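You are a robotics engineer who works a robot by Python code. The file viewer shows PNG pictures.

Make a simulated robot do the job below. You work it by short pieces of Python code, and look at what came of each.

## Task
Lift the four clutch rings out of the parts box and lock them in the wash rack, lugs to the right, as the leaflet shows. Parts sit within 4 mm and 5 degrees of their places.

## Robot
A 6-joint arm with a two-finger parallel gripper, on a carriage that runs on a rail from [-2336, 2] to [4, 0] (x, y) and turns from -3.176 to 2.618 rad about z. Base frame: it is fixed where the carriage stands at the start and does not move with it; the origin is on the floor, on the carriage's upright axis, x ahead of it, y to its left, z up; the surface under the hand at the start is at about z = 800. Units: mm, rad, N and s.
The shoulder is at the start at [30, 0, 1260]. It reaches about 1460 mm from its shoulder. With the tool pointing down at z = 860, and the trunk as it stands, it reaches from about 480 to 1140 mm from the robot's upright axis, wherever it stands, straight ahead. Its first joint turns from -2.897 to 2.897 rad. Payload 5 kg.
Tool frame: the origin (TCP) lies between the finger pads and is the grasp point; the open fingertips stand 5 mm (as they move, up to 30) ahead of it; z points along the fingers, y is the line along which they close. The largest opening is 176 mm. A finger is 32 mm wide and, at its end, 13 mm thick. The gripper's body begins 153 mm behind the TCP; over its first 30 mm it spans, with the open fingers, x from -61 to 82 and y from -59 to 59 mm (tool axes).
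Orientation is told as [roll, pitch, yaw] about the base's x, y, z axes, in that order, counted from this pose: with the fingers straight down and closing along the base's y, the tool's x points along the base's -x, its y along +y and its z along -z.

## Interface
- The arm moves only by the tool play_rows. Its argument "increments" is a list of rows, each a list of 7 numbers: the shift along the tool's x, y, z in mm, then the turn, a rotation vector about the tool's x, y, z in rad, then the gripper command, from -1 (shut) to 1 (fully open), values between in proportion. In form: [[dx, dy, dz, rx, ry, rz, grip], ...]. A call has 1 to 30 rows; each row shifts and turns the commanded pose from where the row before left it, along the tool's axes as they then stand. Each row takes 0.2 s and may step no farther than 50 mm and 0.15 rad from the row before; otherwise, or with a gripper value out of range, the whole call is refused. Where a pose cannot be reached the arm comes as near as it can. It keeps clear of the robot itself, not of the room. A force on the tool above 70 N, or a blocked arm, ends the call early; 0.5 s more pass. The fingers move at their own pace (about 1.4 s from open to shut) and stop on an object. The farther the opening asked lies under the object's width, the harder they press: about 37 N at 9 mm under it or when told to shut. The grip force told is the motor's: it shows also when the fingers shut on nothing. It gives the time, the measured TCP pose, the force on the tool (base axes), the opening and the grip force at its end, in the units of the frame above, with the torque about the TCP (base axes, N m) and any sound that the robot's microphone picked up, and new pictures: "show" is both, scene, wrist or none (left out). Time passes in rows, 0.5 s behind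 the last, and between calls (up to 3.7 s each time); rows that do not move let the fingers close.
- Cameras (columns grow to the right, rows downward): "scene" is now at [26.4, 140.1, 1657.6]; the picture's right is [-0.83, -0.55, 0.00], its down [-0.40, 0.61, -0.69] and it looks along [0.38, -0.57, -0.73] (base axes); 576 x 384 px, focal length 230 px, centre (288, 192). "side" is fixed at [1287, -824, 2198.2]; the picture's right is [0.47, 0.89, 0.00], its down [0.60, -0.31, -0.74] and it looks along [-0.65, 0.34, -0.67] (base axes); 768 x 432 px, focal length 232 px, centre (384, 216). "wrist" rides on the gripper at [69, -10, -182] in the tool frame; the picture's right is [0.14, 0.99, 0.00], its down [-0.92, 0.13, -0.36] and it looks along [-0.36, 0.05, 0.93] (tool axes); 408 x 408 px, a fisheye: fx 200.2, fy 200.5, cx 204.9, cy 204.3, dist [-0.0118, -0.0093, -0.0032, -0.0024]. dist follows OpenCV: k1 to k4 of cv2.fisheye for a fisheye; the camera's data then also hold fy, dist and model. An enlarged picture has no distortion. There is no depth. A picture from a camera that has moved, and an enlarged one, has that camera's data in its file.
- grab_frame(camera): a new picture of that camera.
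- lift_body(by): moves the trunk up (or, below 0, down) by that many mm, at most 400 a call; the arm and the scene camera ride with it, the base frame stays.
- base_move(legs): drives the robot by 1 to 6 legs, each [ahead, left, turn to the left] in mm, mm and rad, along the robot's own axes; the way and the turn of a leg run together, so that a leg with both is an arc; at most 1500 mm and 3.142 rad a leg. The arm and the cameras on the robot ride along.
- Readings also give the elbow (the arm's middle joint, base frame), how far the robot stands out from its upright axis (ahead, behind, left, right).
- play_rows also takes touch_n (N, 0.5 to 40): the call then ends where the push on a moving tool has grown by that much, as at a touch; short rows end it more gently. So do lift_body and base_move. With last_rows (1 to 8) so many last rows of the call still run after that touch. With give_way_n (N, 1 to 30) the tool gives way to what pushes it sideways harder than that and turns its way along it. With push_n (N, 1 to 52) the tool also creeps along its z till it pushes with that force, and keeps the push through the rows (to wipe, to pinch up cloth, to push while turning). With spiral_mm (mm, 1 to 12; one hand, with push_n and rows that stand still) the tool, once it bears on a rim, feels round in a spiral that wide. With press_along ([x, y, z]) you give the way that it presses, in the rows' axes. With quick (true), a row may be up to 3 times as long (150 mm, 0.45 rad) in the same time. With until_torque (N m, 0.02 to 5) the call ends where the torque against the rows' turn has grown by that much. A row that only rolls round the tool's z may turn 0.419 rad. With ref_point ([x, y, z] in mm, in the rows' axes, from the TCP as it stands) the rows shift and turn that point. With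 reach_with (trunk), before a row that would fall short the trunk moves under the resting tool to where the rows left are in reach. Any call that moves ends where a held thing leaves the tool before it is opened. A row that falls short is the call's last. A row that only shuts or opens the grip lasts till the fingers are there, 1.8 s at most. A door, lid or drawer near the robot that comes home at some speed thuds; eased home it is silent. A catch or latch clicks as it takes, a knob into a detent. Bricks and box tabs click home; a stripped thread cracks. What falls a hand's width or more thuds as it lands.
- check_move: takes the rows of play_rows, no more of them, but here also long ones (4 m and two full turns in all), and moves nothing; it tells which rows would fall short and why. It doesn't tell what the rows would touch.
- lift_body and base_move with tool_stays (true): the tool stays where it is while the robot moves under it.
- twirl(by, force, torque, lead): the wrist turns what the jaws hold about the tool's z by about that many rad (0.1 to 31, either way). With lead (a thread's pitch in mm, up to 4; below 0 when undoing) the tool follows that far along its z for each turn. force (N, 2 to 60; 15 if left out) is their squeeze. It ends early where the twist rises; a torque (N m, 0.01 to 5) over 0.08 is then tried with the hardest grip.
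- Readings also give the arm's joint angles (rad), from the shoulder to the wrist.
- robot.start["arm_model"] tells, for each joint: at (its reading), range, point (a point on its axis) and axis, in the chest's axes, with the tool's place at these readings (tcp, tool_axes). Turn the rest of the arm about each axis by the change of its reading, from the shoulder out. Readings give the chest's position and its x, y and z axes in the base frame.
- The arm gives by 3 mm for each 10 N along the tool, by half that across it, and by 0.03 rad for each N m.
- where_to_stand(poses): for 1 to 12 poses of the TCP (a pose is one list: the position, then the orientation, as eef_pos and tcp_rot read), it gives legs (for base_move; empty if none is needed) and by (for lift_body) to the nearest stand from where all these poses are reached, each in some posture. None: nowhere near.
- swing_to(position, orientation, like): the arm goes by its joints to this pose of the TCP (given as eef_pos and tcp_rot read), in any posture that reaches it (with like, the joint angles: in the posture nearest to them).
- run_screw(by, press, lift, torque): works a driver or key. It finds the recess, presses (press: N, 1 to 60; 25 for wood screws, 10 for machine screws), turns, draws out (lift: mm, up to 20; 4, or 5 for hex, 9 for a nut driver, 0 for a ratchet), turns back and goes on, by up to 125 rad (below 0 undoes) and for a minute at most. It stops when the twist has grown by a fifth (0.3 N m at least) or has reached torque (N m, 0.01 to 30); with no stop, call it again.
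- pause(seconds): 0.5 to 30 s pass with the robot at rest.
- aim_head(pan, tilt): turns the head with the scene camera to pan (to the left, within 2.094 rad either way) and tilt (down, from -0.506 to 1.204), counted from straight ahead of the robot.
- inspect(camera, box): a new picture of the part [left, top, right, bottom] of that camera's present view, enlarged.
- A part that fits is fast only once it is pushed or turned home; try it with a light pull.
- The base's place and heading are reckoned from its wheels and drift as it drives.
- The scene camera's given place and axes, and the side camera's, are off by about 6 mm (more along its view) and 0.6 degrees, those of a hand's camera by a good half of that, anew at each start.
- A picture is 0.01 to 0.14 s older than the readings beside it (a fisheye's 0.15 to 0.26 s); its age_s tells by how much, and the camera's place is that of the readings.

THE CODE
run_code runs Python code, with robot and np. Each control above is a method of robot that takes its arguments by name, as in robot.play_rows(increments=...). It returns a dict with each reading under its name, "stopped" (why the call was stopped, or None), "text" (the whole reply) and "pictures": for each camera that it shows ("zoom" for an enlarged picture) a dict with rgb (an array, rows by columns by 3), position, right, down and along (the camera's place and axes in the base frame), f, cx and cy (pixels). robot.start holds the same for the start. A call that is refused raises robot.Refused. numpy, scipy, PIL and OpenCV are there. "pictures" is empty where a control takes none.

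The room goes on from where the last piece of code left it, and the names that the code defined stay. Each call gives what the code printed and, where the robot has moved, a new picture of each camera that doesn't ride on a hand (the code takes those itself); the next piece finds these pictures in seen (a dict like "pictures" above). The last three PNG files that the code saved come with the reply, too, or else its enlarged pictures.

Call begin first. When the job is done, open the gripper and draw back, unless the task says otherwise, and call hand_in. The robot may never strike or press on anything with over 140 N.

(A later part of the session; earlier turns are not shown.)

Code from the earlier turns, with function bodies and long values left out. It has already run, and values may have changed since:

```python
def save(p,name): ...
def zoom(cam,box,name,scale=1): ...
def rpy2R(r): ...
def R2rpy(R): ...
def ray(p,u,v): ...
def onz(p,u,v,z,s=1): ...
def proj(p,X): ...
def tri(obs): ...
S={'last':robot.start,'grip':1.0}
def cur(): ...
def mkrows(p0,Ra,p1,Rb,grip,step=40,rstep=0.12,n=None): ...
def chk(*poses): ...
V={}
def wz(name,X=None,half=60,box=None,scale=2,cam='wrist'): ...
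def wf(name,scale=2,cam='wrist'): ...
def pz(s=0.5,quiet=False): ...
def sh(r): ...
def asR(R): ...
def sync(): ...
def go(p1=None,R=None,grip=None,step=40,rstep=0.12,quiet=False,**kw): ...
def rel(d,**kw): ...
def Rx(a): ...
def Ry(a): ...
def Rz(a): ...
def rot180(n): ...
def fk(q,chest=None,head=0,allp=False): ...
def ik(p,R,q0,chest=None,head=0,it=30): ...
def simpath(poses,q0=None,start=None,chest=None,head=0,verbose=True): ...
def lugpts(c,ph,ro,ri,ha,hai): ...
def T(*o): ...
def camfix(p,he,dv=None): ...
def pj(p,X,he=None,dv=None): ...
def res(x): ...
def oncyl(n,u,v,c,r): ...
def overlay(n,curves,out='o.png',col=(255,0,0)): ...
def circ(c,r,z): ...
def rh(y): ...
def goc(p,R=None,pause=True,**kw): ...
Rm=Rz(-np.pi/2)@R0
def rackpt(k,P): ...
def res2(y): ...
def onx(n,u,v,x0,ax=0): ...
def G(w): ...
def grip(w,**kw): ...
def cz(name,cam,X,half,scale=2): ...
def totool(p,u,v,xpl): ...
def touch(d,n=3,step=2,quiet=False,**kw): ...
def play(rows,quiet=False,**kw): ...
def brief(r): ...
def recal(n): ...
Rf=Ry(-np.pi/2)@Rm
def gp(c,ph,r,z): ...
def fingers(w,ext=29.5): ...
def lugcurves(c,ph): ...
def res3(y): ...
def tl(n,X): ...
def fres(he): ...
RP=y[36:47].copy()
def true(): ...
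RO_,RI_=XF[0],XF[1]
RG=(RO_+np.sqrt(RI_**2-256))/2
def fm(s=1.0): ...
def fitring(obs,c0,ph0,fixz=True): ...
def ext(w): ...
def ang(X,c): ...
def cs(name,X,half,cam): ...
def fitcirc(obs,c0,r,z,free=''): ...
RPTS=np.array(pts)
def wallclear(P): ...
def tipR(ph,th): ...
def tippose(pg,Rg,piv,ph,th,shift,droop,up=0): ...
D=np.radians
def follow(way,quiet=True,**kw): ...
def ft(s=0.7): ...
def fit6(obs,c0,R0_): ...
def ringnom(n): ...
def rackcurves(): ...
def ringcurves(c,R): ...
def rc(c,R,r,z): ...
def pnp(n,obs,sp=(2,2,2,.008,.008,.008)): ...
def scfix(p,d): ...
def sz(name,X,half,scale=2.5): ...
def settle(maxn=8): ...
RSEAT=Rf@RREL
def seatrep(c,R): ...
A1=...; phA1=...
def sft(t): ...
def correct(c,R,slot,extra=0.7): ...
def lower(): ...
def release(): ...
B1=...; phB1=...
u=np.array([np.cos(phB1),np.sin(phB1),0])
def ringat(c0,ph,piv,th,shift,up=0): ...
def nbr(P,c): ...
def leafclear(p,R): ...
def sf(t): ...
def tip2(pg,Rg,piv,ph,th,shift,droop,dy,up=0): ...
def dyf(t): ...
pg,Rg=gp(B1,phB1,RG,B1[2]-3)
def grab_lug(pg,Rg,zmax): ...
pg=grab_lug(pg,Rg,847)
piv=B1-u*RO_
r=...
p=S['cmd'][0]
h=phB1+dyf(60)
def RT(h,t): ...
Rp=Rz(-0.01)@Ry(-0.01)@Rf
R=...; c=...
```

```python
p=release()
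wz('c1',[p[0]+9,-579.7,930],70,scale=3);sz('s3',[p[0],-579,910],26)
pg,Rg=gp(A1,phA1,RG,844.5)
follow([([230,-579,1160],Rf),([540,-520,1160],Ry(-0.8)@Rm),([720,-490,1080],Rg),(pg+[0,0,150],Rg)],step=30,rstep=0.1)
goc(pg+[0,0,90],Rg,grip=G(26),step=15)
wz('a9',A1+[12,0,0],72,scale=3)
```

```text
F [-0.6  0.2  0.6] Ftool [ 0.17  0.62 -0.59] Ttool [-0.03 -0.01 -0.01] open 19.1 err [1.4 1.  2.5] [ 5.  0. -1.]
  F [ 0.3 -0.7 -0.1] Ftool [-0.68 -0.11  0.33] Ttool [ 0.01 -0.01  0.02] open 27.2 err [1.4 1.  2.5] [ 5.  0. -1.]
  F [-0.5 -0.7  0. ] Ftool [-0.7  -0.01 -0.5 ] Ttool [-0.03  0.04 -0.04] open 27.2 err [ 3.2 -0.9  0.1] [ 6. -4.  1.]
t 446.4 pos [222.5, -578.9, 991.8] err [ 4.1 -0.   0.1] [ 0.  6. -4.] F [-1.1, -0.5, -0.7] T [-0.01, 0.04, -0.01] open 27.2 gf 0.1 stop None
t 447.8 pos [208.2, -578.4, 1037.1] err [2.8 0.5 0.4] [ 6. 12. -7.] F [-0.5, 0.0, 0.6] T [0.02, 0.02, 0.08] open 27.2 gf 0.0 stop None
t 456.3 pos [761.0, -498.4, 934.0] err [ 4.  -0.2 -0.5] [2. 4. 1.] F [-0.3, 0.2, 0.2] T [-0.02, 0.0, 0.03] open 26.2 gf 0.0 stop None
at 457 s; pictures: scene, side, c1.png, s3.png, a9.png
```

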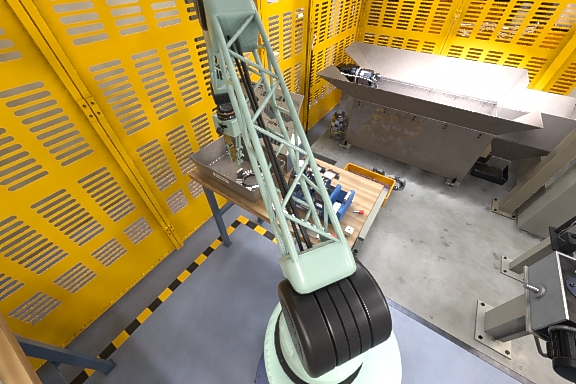

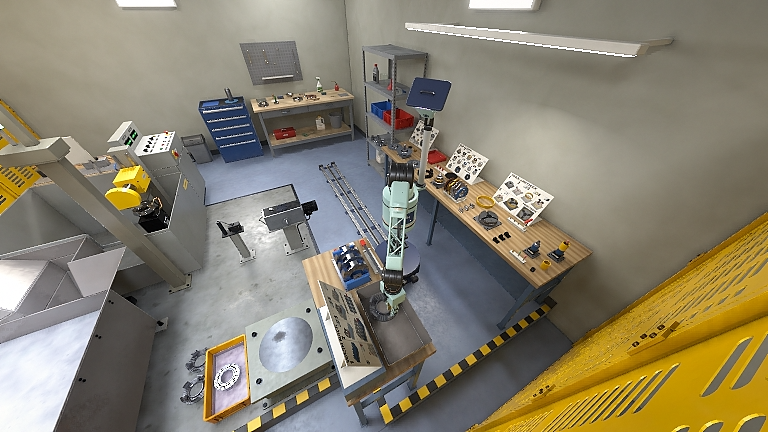

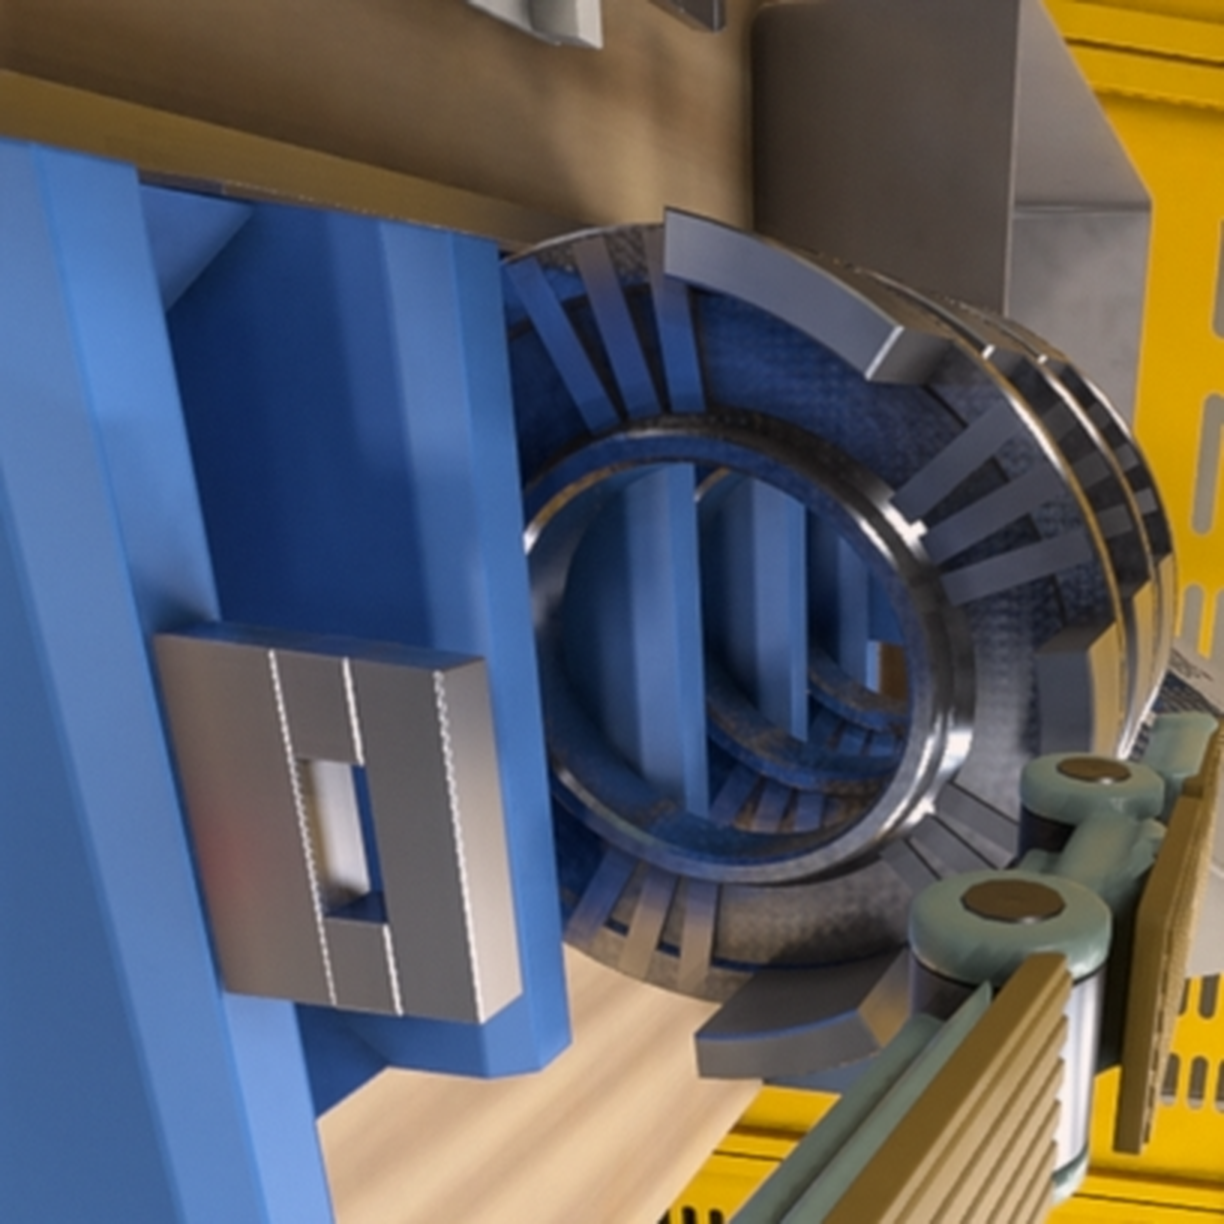

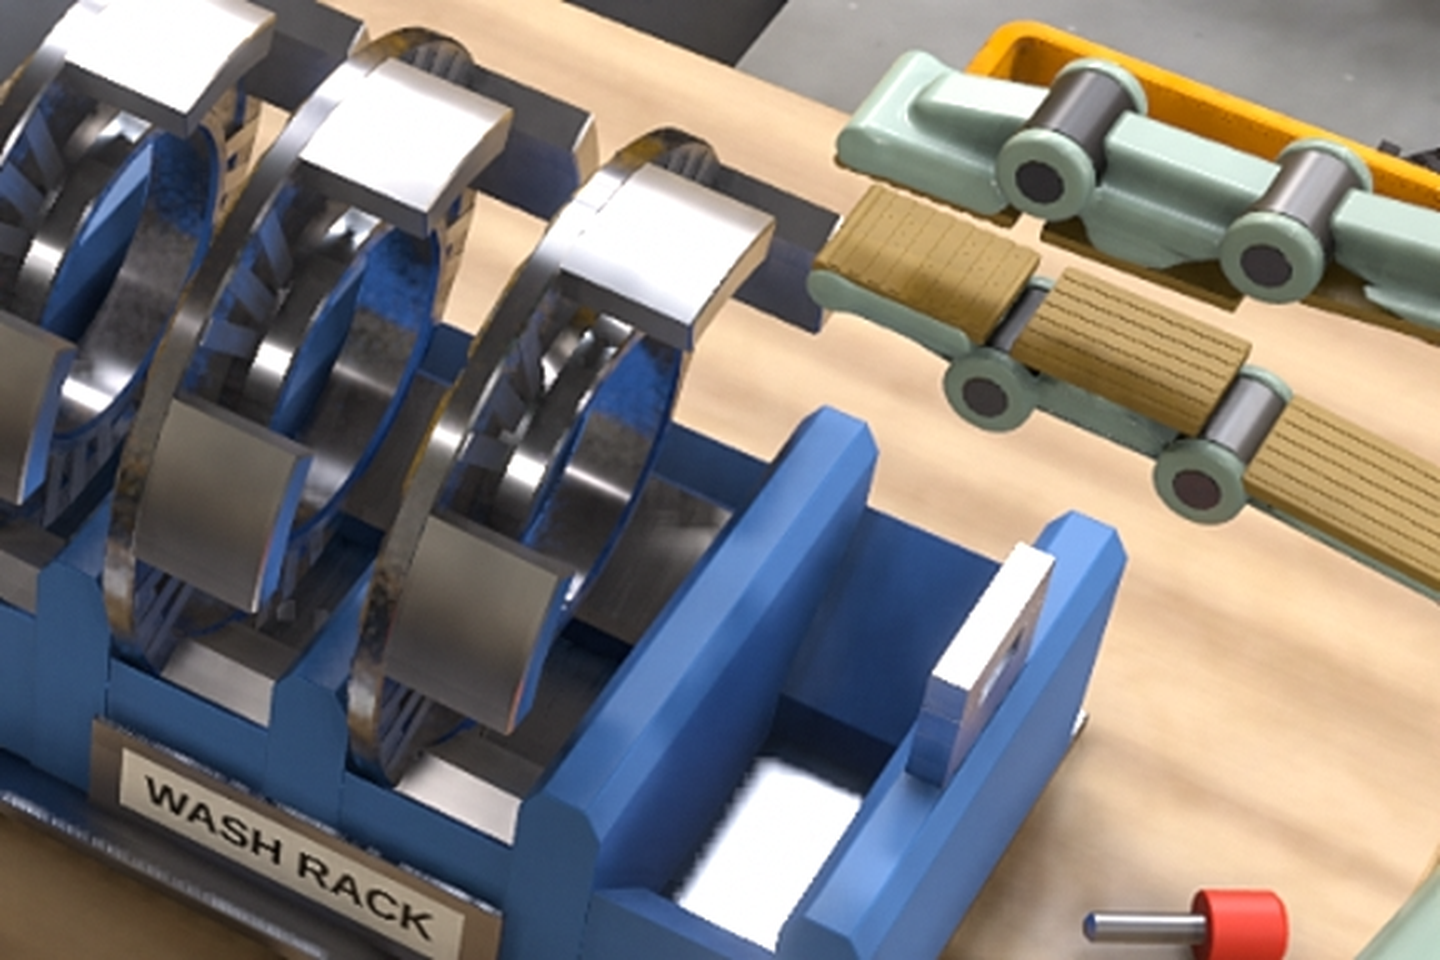

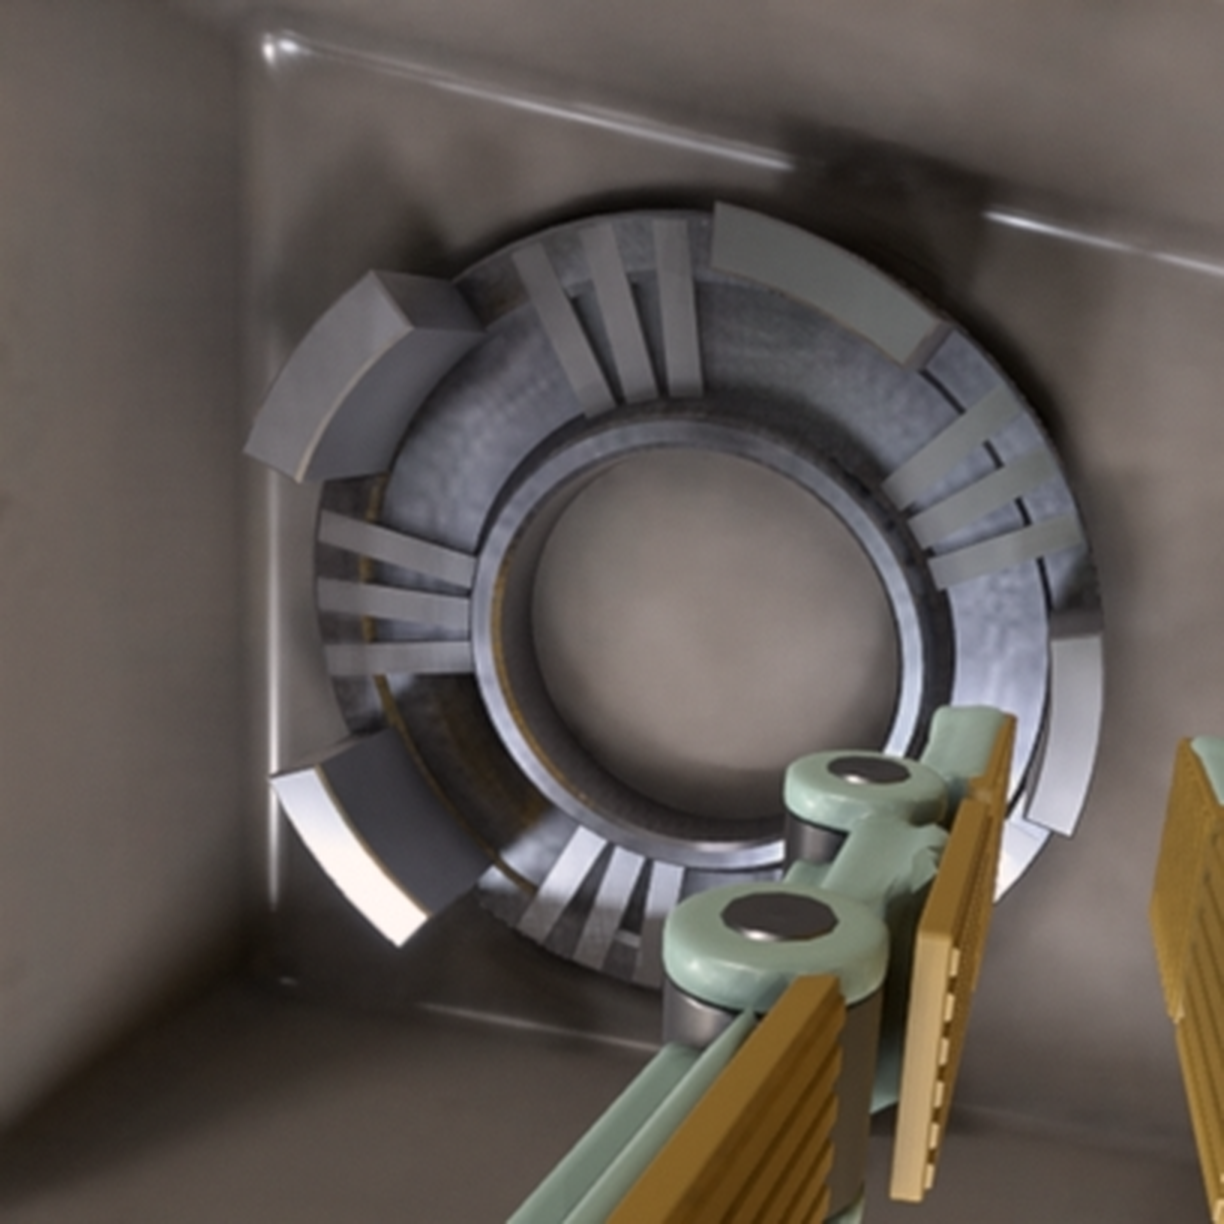

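```python
V['c1']['dv']=pnp('c1',{'1Nm':(453,232),'1Np':(497,241),'1Fm':(538,1070),'1Fp':(570,1042),'0Np':(135,168),'0Nm':(33,143),'RNm':(438,672),'RNp':(484,658),'RFm':(480,1023),'RFp':(522,992)})
c,R=fit6({'c1':[(665,207),(665,272),(901,327),(867,379),(1088,652),(1037,654),(699,1076),(697,1037),(882,1050),(860,1010)],'s3':[(690,325),(775,216),(558,575),(508,734),(573,574)]},[263,-579.7,908],RSEAT);seatrep(c,R)
print('eye slot outer',[onx('c1',u_,v_,RP[0]-RP[8]-RP[9]/2) for u_,v_ in[(296,758),(364,765),(324,917),(385,924)]])
recal(4)
A1b,phA1=fitring({'a9':[(373,270),(245,451),(412,329),(300,483),(716,201),(711,265),(939,323),(905,366),(1101,635),(1052,640),(1073,836),(1031,818),(271,777),(319,767),(401,947),(429,917)]},A1,phA1)
A1=A1b*0.6+A1*0.4
pg,Rg=gp(A1,phA1,RG,844.5);u=np.array([np.cos(phA1),np.sin(phA1),0]);piv=A1-u*RO_+[0,0,-41]
def sf(t): return max(0,t-3)*1.0
for t in(0,10,20,30,40,50,56):
    P=ringat(A1,phA1,piv,D(t),sf(t));pp,RR=tippose(pg,Rg,piv,phA1,D(t),sf(t),0)
    print(t,wallclear(P).round(),'leaf',round(leafclear(pp,RR)),pp.round(),(pp-RR[:,2]*226-RR[:,1]*59).round(),(pp-RR[:,2]*333).round())
simpath([(pg,Rg)]+[tippose(pg,Rg,piv,phA1,D(t),sf(t),0) for t in(15,30,40,52)]+[([720,-500,1070],RT(0,D(68))),([720,-500,1160],Rf),([195,-579,1200],Rf),([195,-579,990],Rf),([130,-579,990],Rf)])
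goc(pg+[0,0,38],Rg,step=8)
wz('h3',pg+u*12,48,scale=3);print(tl('h3',[0,0,0])-S['cmd'][0])
overlay('h3',lugcurves(A1,phA1),'o.png')
```

```text
dv [-2.26  0.72 -0.67] [-2.19 -3.42 -2.37] res [-3. -1. -0. -1.  2.  1.  2.  0.  1. -2.  3.  2. -2.  0. -1. -1.  0.  1. -2.  1.]
centre [ 262.37 -579.21  907.62] axis [-1.    0.01 -0.01] tilt 90.6 rms 1.8 | in tool: c [  -1.54 -129.06   54.03] rot deg [-1.14 -0.28 -0.17]
seat: centre [ 262.37 -579.21  907.62] rot deg [ 0.11 -0.63 -0.63]
eye slot outer [array([ 176.65, -568.31,  903.69]), array([ 176.65, -568.04,  912.42]), array([ 176.65, -591.27,  903.75]), array([ 176.65, -591.17,  911.99])]
recal [ 3.52  0.29 -0.29  2.42  6.44 -2.38] sd [0.55 0.43 0.62 2.22 3.16 3.46]
fit [ 675.54 -501.22    0.05] 2.606585415871255 rms 1.9366837371134173
0 [ 14. 212.  13.  23.] leaf 150 [ 758. -498.  844.] [ 699. -501. 1070.] [ 758. -498. 1178.]
10 [ 21. 214.  16.  26.] leaf 157 [ 755. -498.  874.] [ 658. -502. 1086.] [ 698. -501. 1202.]
20 [ 30. 218.  18.  29.] leaf 161 [ 751. -498.  901.] [ 619. -504. 1093.] [ 637. -503. 1214.]
30 [ 33. 226.  21.  32.] leaf 162 [ 743. -499.  925.] [ 579. -506. 1091.] [ 576. -506. 1213.]
40 [ 36. 237.  23.  34.] leaf 159 [ 730. -499.  946.] [ 540. -508. 1081.] [ 516. -509. 1201.]
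50 [ 39. 251.  25.  36.] leaf 153 [ 714. -500.  962.] [ 504. -509. 1062.] [ 460. -511. 1176.]
56 [ 41. 261.  26.  37.] leaf 148 [ 704. -500.  970.] [ 484. -510. 1047.] [ 428. -513. 1156.]
  -> [ 757.52 -497.84  844.5 ] q [0.6  1.05 1.51 0.   0.58 0.92] margin 1.01 min|q5| 0.58 maxjump 0.03 err 0.0000
  -> [ 753.88 -498.01  887.48] q [0.67 0.94 1.71 0.55 0.33 0.35] margin 0.85 min|q5| 0.33 maxjump 0.17 err 0.0000
  -> [ 742.65 -498.52  924.95] q [ 0.75  0.89  1.88  1.6   0.36 -0.76] margin 0.68 min|q5| 0.29 maxjump 0.25 err 0.0000
  -> [ 730.15 -499.09  945.59] q [ 0.81  0.88  1.98  1.94  0.55 -1.15] margin 0.59 min|q5| 0.42 maxjump 0.17 err 0.0000
  -> [ 710.93 -499.97  964.73] q [ 0.89  0.9   2.07  2.09  0.82 -1.38] margin 0.50 min|q5| 0.61 maxjump 0.08 err 0.0000
  -> [ 720. -500. 1070.] q [ 0.92  0.85  2.15  2.17  1.1  -1.44] margin 0.42 min|q5| 0.87 maxjump 0.06 err 0.0000
  -> [ 720. -500. 1160.] q [ 0.95  0.9   2.17  2.19  1.53 -1.52] margin 0.39 min|q5| 1.17 maxjump 0.06 err 0.0000
  -> [ 195. -579. 1200.] q [ 1.85  0.83  2.21  1.29  1.6  -1.47] margin 0.24 min|q5| 1.54 maxjump 0.04 err 0.0000
  -> [ 195. -579.  990.] q [ 1.85  1.19  2.08  1.29  1.54 -1.69] margin 0.37 min|q5| 1.54 maxjump 0.04 err 0.0000
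  -> [ 130. -579.  990.] q [ 1.95  1.19  2.04  1.19  1.54 -1.65] margin 0.47 min|q5| 1.54 maxjump 0.03 err 0.0000
t 458.7 pos [757.3, -497.7, 881.9] err [-0.2  0.1 -0.6] [ 2. -4. -1.] F [0.2, 0.8, 0.0] T [-0.01, 0.01, 0.01] open 26.2 gf 0.0 stop None
[-0.77  0.94 -0.79]
at 459 s; pictures: scene, side, h3.png, o.png
```

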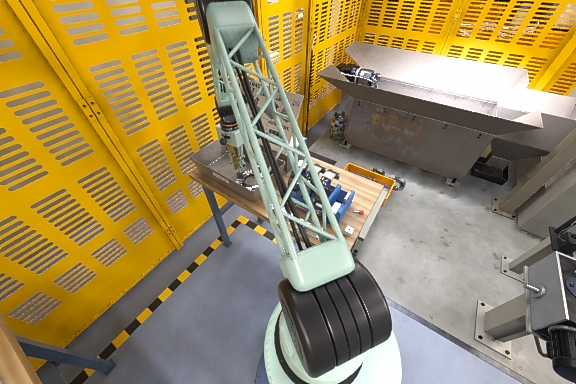

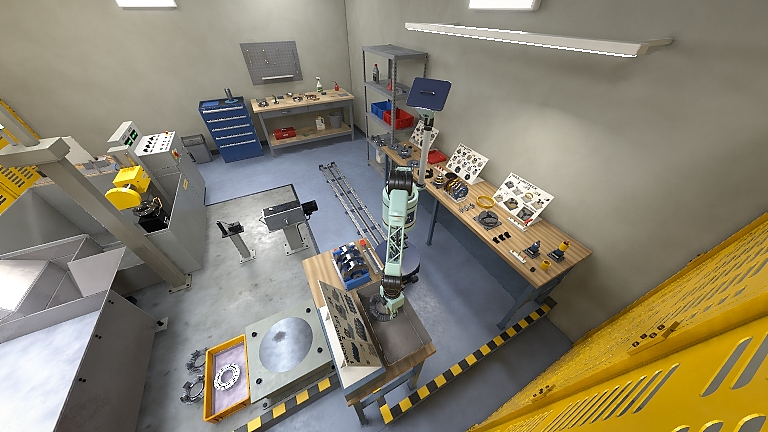

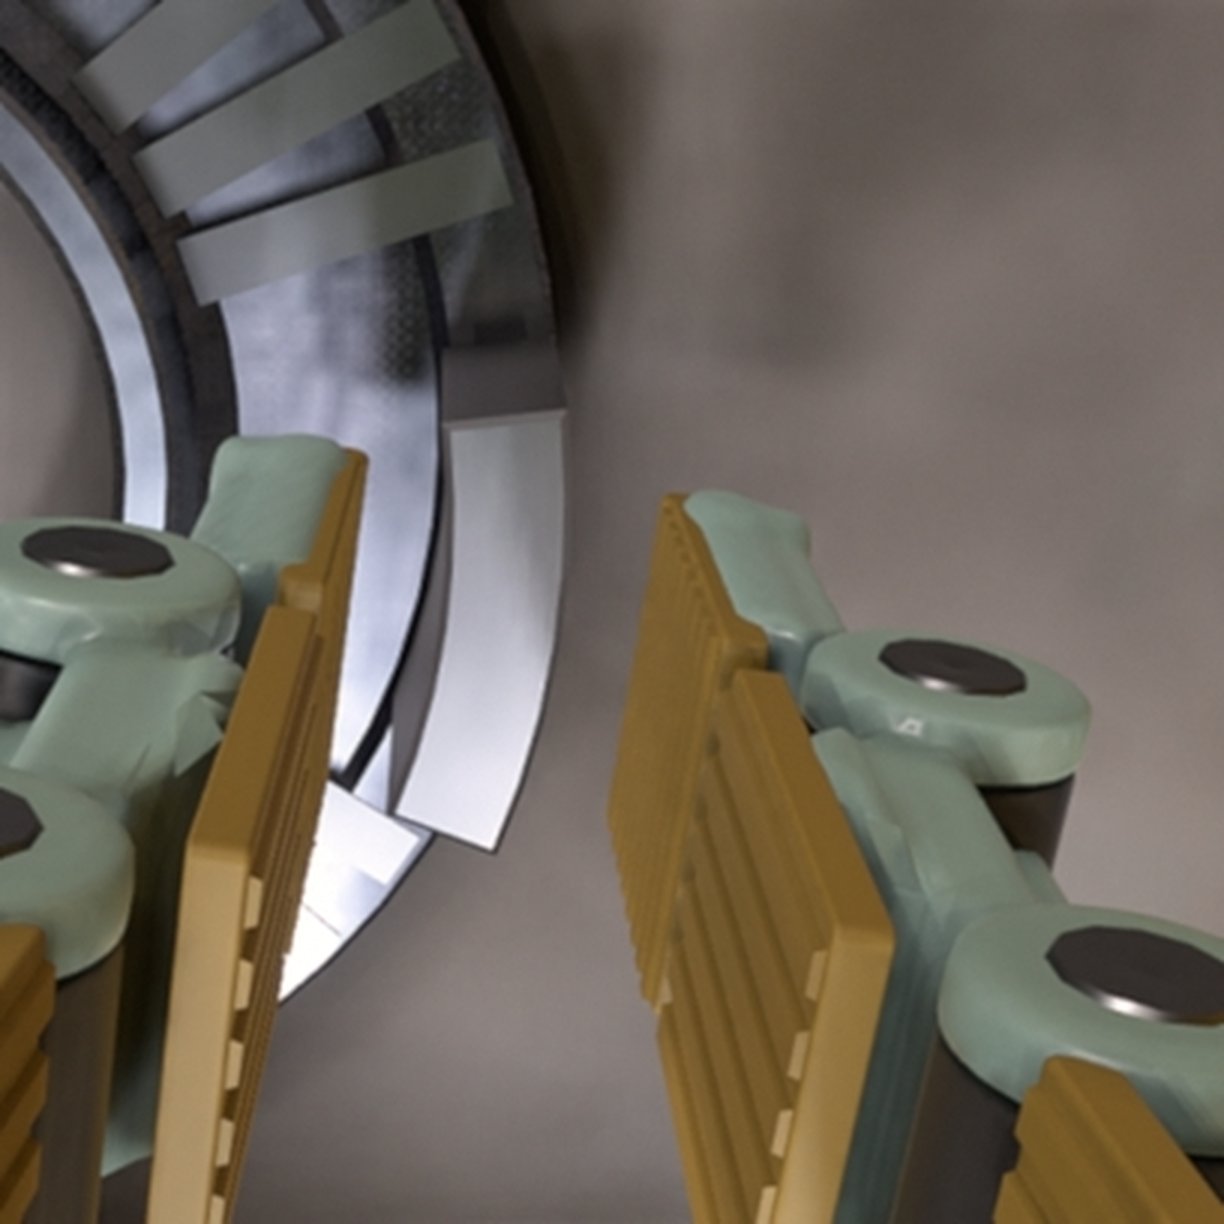

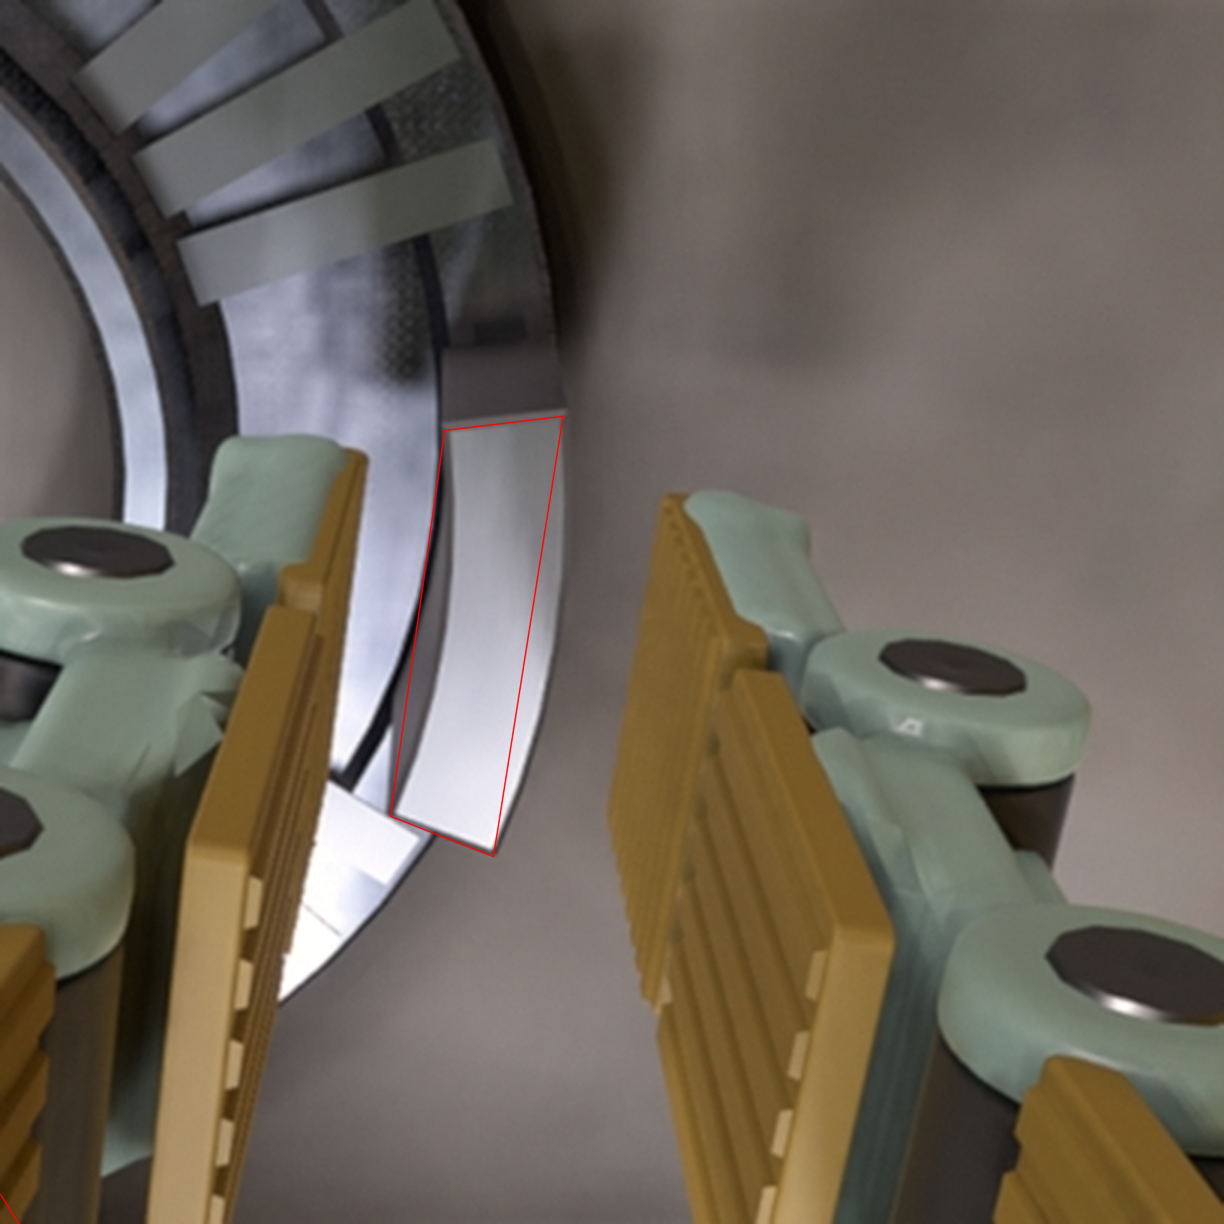

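```python
pg=pg+[0.5,-0.3,0]
pg=grab_lug(pg,Rg,847)
piv=A1-u*RO_;piv[2]=pg[2]-38
for a,b in((0,6),(6,15),(15,30),(30,41)):
    follow([tippose(pg,Rg,piv,phA1,D(t),sf(t),0) for t in np.arange(a+1,b+.1,1)]);r=ft()
    assert abs(r['opening']-13.8)<1.5 and r['wrist_force'][2]<-5
for a,b in((41,47),(47,54)):
    follow([tippose(pg,Rg,piv,phA1,D(t),sf(t),D((t-41)/13*4)) for t in np.arange(a+1,b+.1,1)]);r=ft()
for i in range(3):
    follow([tippose(pg,Rg,piv,phA1,D(55+i),sf(55+i),D(4),4*(i+1))],step=2);r=ft()
    assert abs(r['opening']-13.8)<1.5
assert r['wrist_force'][2]<-17
p=S['cmd'][0];print(p)
follow([([p[0]+10,p[1],1065],RT(0,D(68))),([p[0]+10,p[1],1150],RT(0,D(90)))],step=6,rstep=0.035);ft()
Rp=Rz(-0.02)@Ry(-0.015)@Rf
follow([([680,-520,1200],Rf),([560,-560,1200],Rf),([197,-579.5,1200],Rp),([197,-579.5,1130],Rp)],step=15,rstep=0.05)
follow([([198,-579.5,1105],Rp)],step=6);ft()
wz('k9',S['cmd'][0]+S['cmd'][1]@[0,-RG-25,0],88,scale=3)
sz('s3',[210,-579,975],32)
```

```text
t 459.8 pos [757.9, -497.9, 878.2] err [-0.1  0.2 -1.3] [ 2. -4. -1.] F [0.0, 0.1, 0.9] T [0.01, 0.02, 0.0] open 26.2 gf 0.0 stop None
t 464.9 pos [757.5, -498.1, 842.8] err [-0.5  0.  -0. ] [ 0. -4. -1.] F [0.2, -0.5, -0.2] T [-0.03, 0.0, -0.04] open 26.2 gf 0.1 stop stopped in row 20: the force on the tool changed by as much as was ask
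[ 758.02 -498.14  842.84]
pause [757.8, -498.8, 843.4] [0.004, 0.0, -1.526] [0.6, 0.8, -0.1] [0.05, 0.0, 0.02] 26.2 0.1
  F [-2.9 -1.1 -0.1] Ftool [-0.96 -2.95  0.09] Ttool [ 0.12 -0.21  0.13] open 13.9 err [-0.8 -0.5  0.2] [-3.  2. -3.]
  F [ -3.8  -0.6 -10.2] Ftool [-0.42 -4.86  9.75] Ttool [ 0.09 -0.02 -0.05] open 13.9 err [-1.  -0.8 -3.9] [ 1.  1. -3.]
  F [-1.  -0.3 -9.9] Ftool [-0.26 -3.52  9.31] Ttool [0.08 0.07 0.08] open 13.9 err [-0.4 -1.8 -0.2] [ 3.  2. -4.]
  F [ 1.3 -0.6 -8.8] Ftool [-0.64 -3.3   8.26] Ttool [ 0.04 -0.02 -0.05] open 13.9 err [ 0.   0.  -0.9] [ 1. -1. -3.]
  F [-0.2 -0.2 -9.9] Ftool [-0.19 -6.66  7.33] Ttool [ 0.13 -0.08 -0.12] open 13.9 err [-2.3 -0.9 -1.2] [-0.  0. -0.]
  F [ -0.2  -0.6 -10.4] Ftool [-0.64 -7.51  7.19] Ttool [ 0.09 -0.08 -0.12] open 13.9 err [-1.  -0.7 -1.2] [ 3.  9. -2.]
  F [ -1.5   0.  -13.1] Ftool [  0.05 -10.98   7.3 ] Ttool [ 0.14 -0.01 -0.01] open 13.9 err [ 0.4 -0.8 -0.8] [3. 3. 0.]
  F [  0.2  -0.3 -18.9] Ftool [ -0.4  -14.76  11.8 ] Ttool [-0.47 -0.01 -0.02] open 14.2 err [-0.5 -0.6 -1.9] [-16.   3.   4.]
  F [ -0.5   0.9 -19.2] Ftool [  0.86 -15.57  11.25] Ttool [-0.42  0.04  0.03] open 14.2 err [ 1.3 -0.4 -2.9] [-13.   2.   2.]
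  F [ -0.3  -1.1 -18.7] Ftool [ -1.14 -15.25  10.82] Ttool [-0.41 -0.08 -0.11] open 14.2 err [ 0.8 -1.4 -2.3] [-10.   3.   2.]
[ 702.65 -500.67  983.51]
  F [ -0.3  -0.6 -19.8] Ftool [ -0.66 -19.8   -0.27] Ttool [0.64 0.01 0.01] open 13.6 err [ 0.2 -0.  -0.2] [2. 4. 3.]
  F [ -0.4   0.5 -19. ] Ftool [  0.4  -19.    -0.66] Ttool [ 0.56 -0.01  0.03] open 13.6 err [ 0.9 -1.1 -1.4] [2. 2. 5.]
at 509 s; pictures: scene, side, k9.png, s3.png
```

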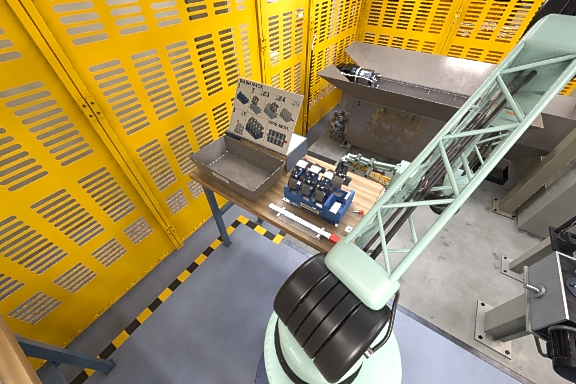

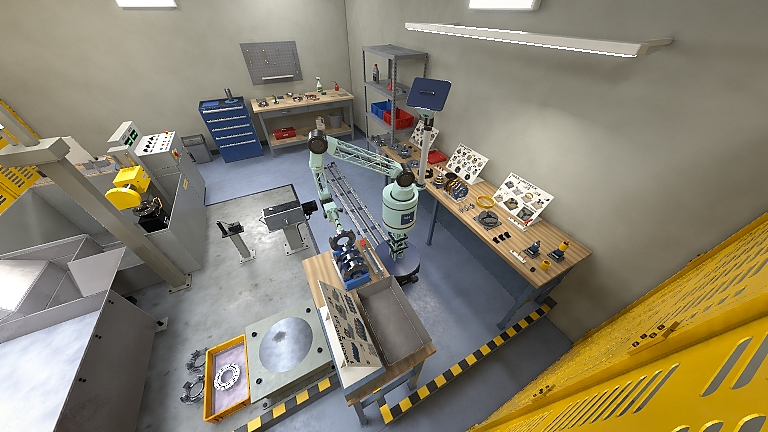

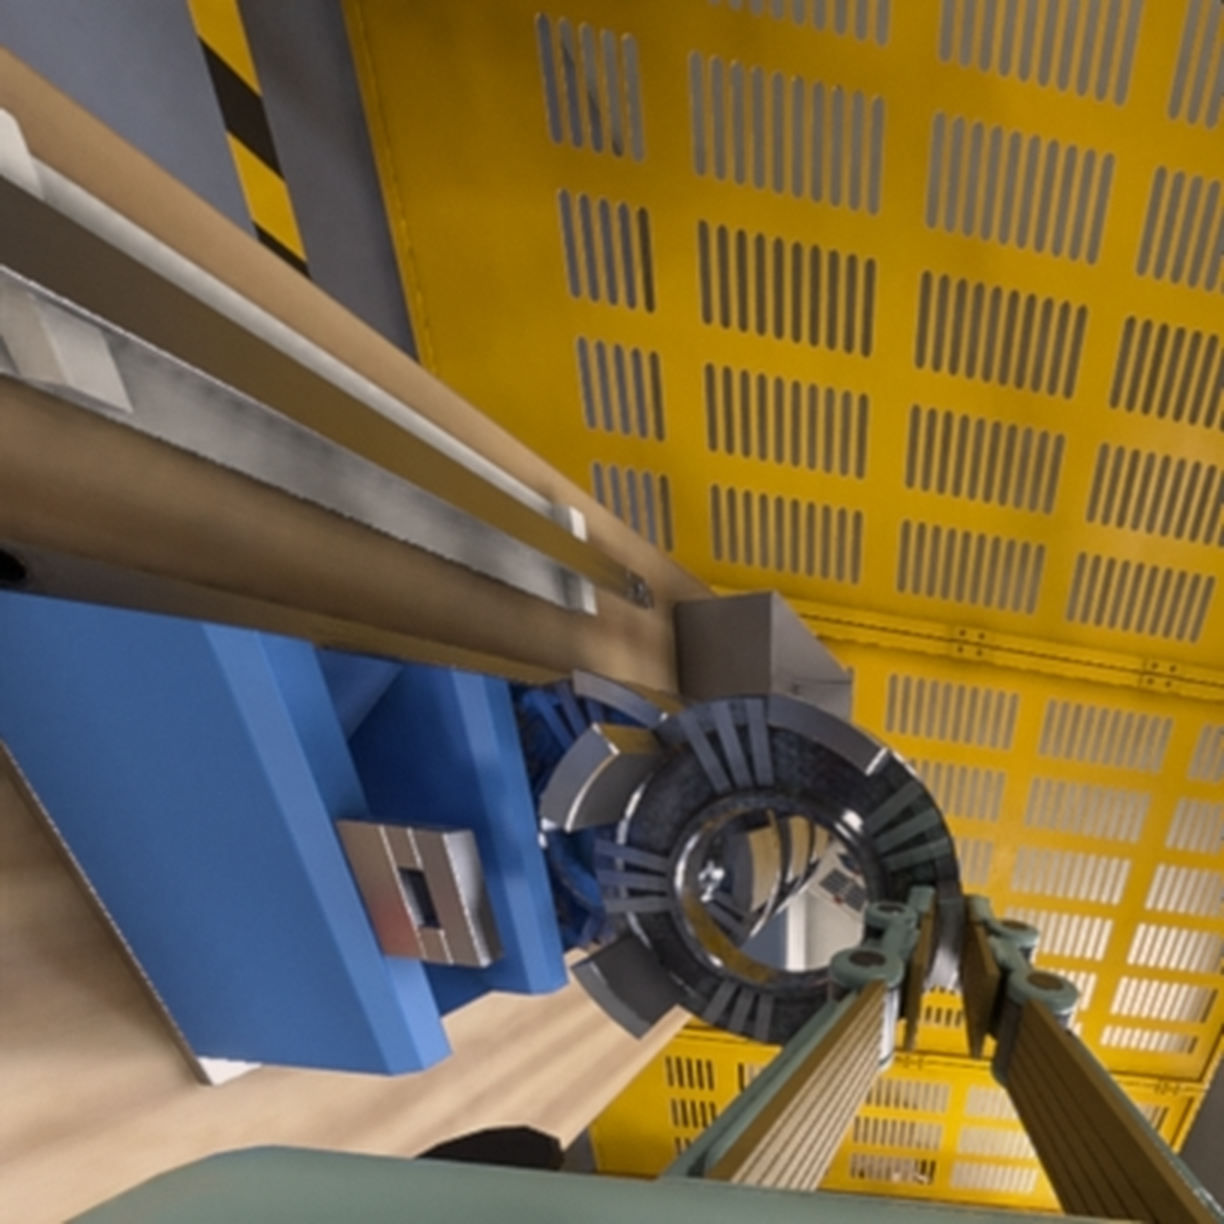

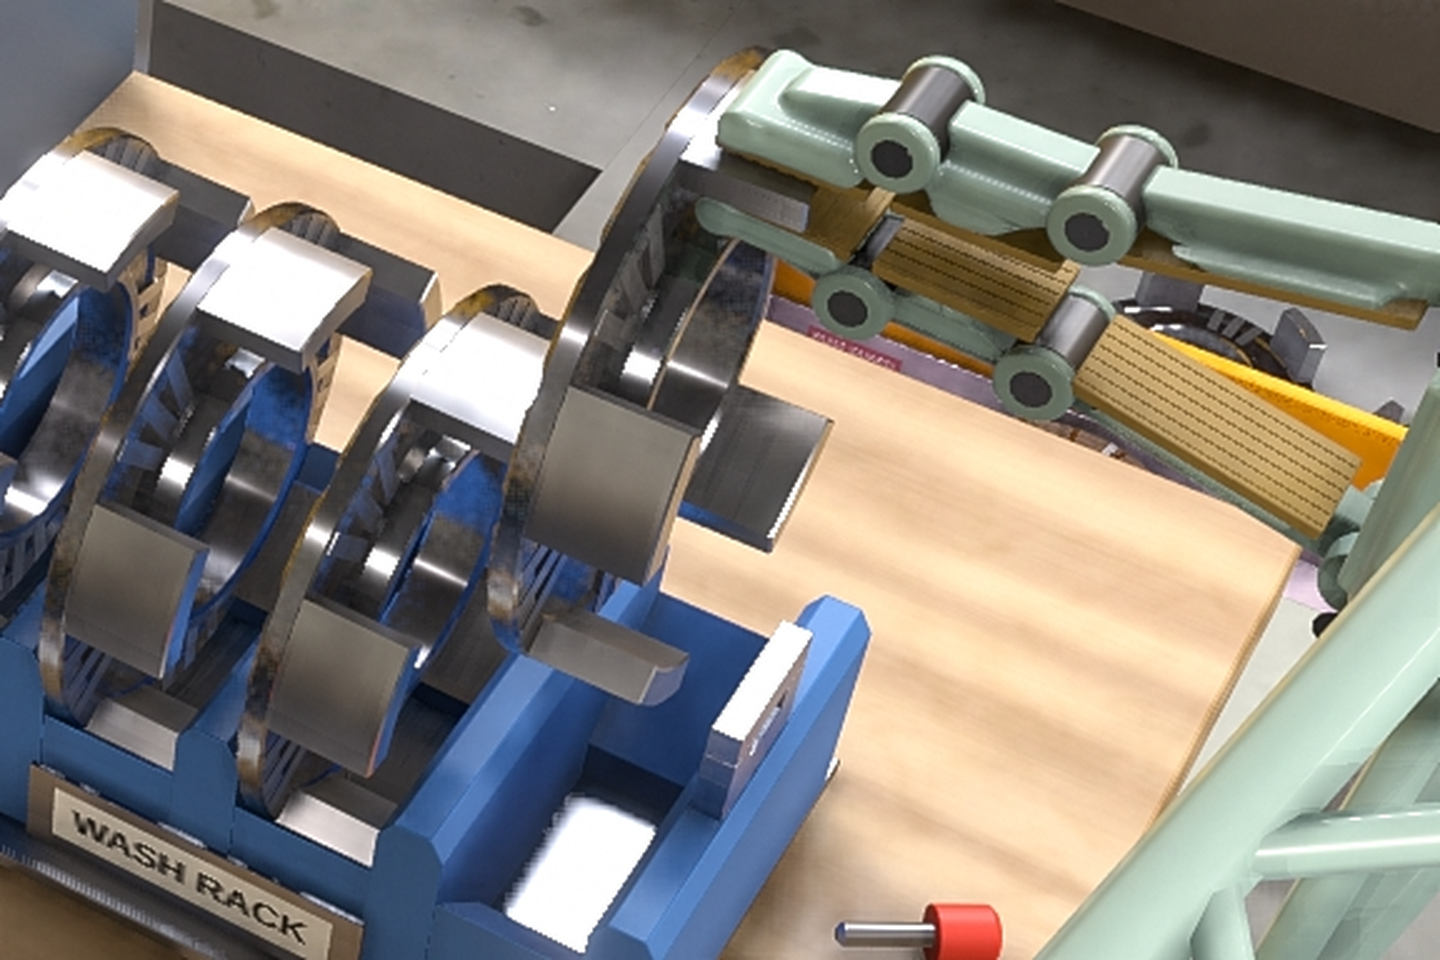

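```python
follow([([197,-579.5,1069],Rp)],step=5);ft()
wz('k9',S['cmd'][0]+S['cmd'][1]@[0,-RG-15,0],85,scale=3)
sz('s3',[210,-579,945],28)
```

```text
F [  0.5   0.2 -19.3] Ftool [  0.11 -19.31   0.2 ] Ttool [ 0.59 -0.    0.04] open 13.6 err [-0.8  0.1 -0.5] [-0.  1.  5.]
at 512 s; pictures: scene, side, k9.png, s3.png
```

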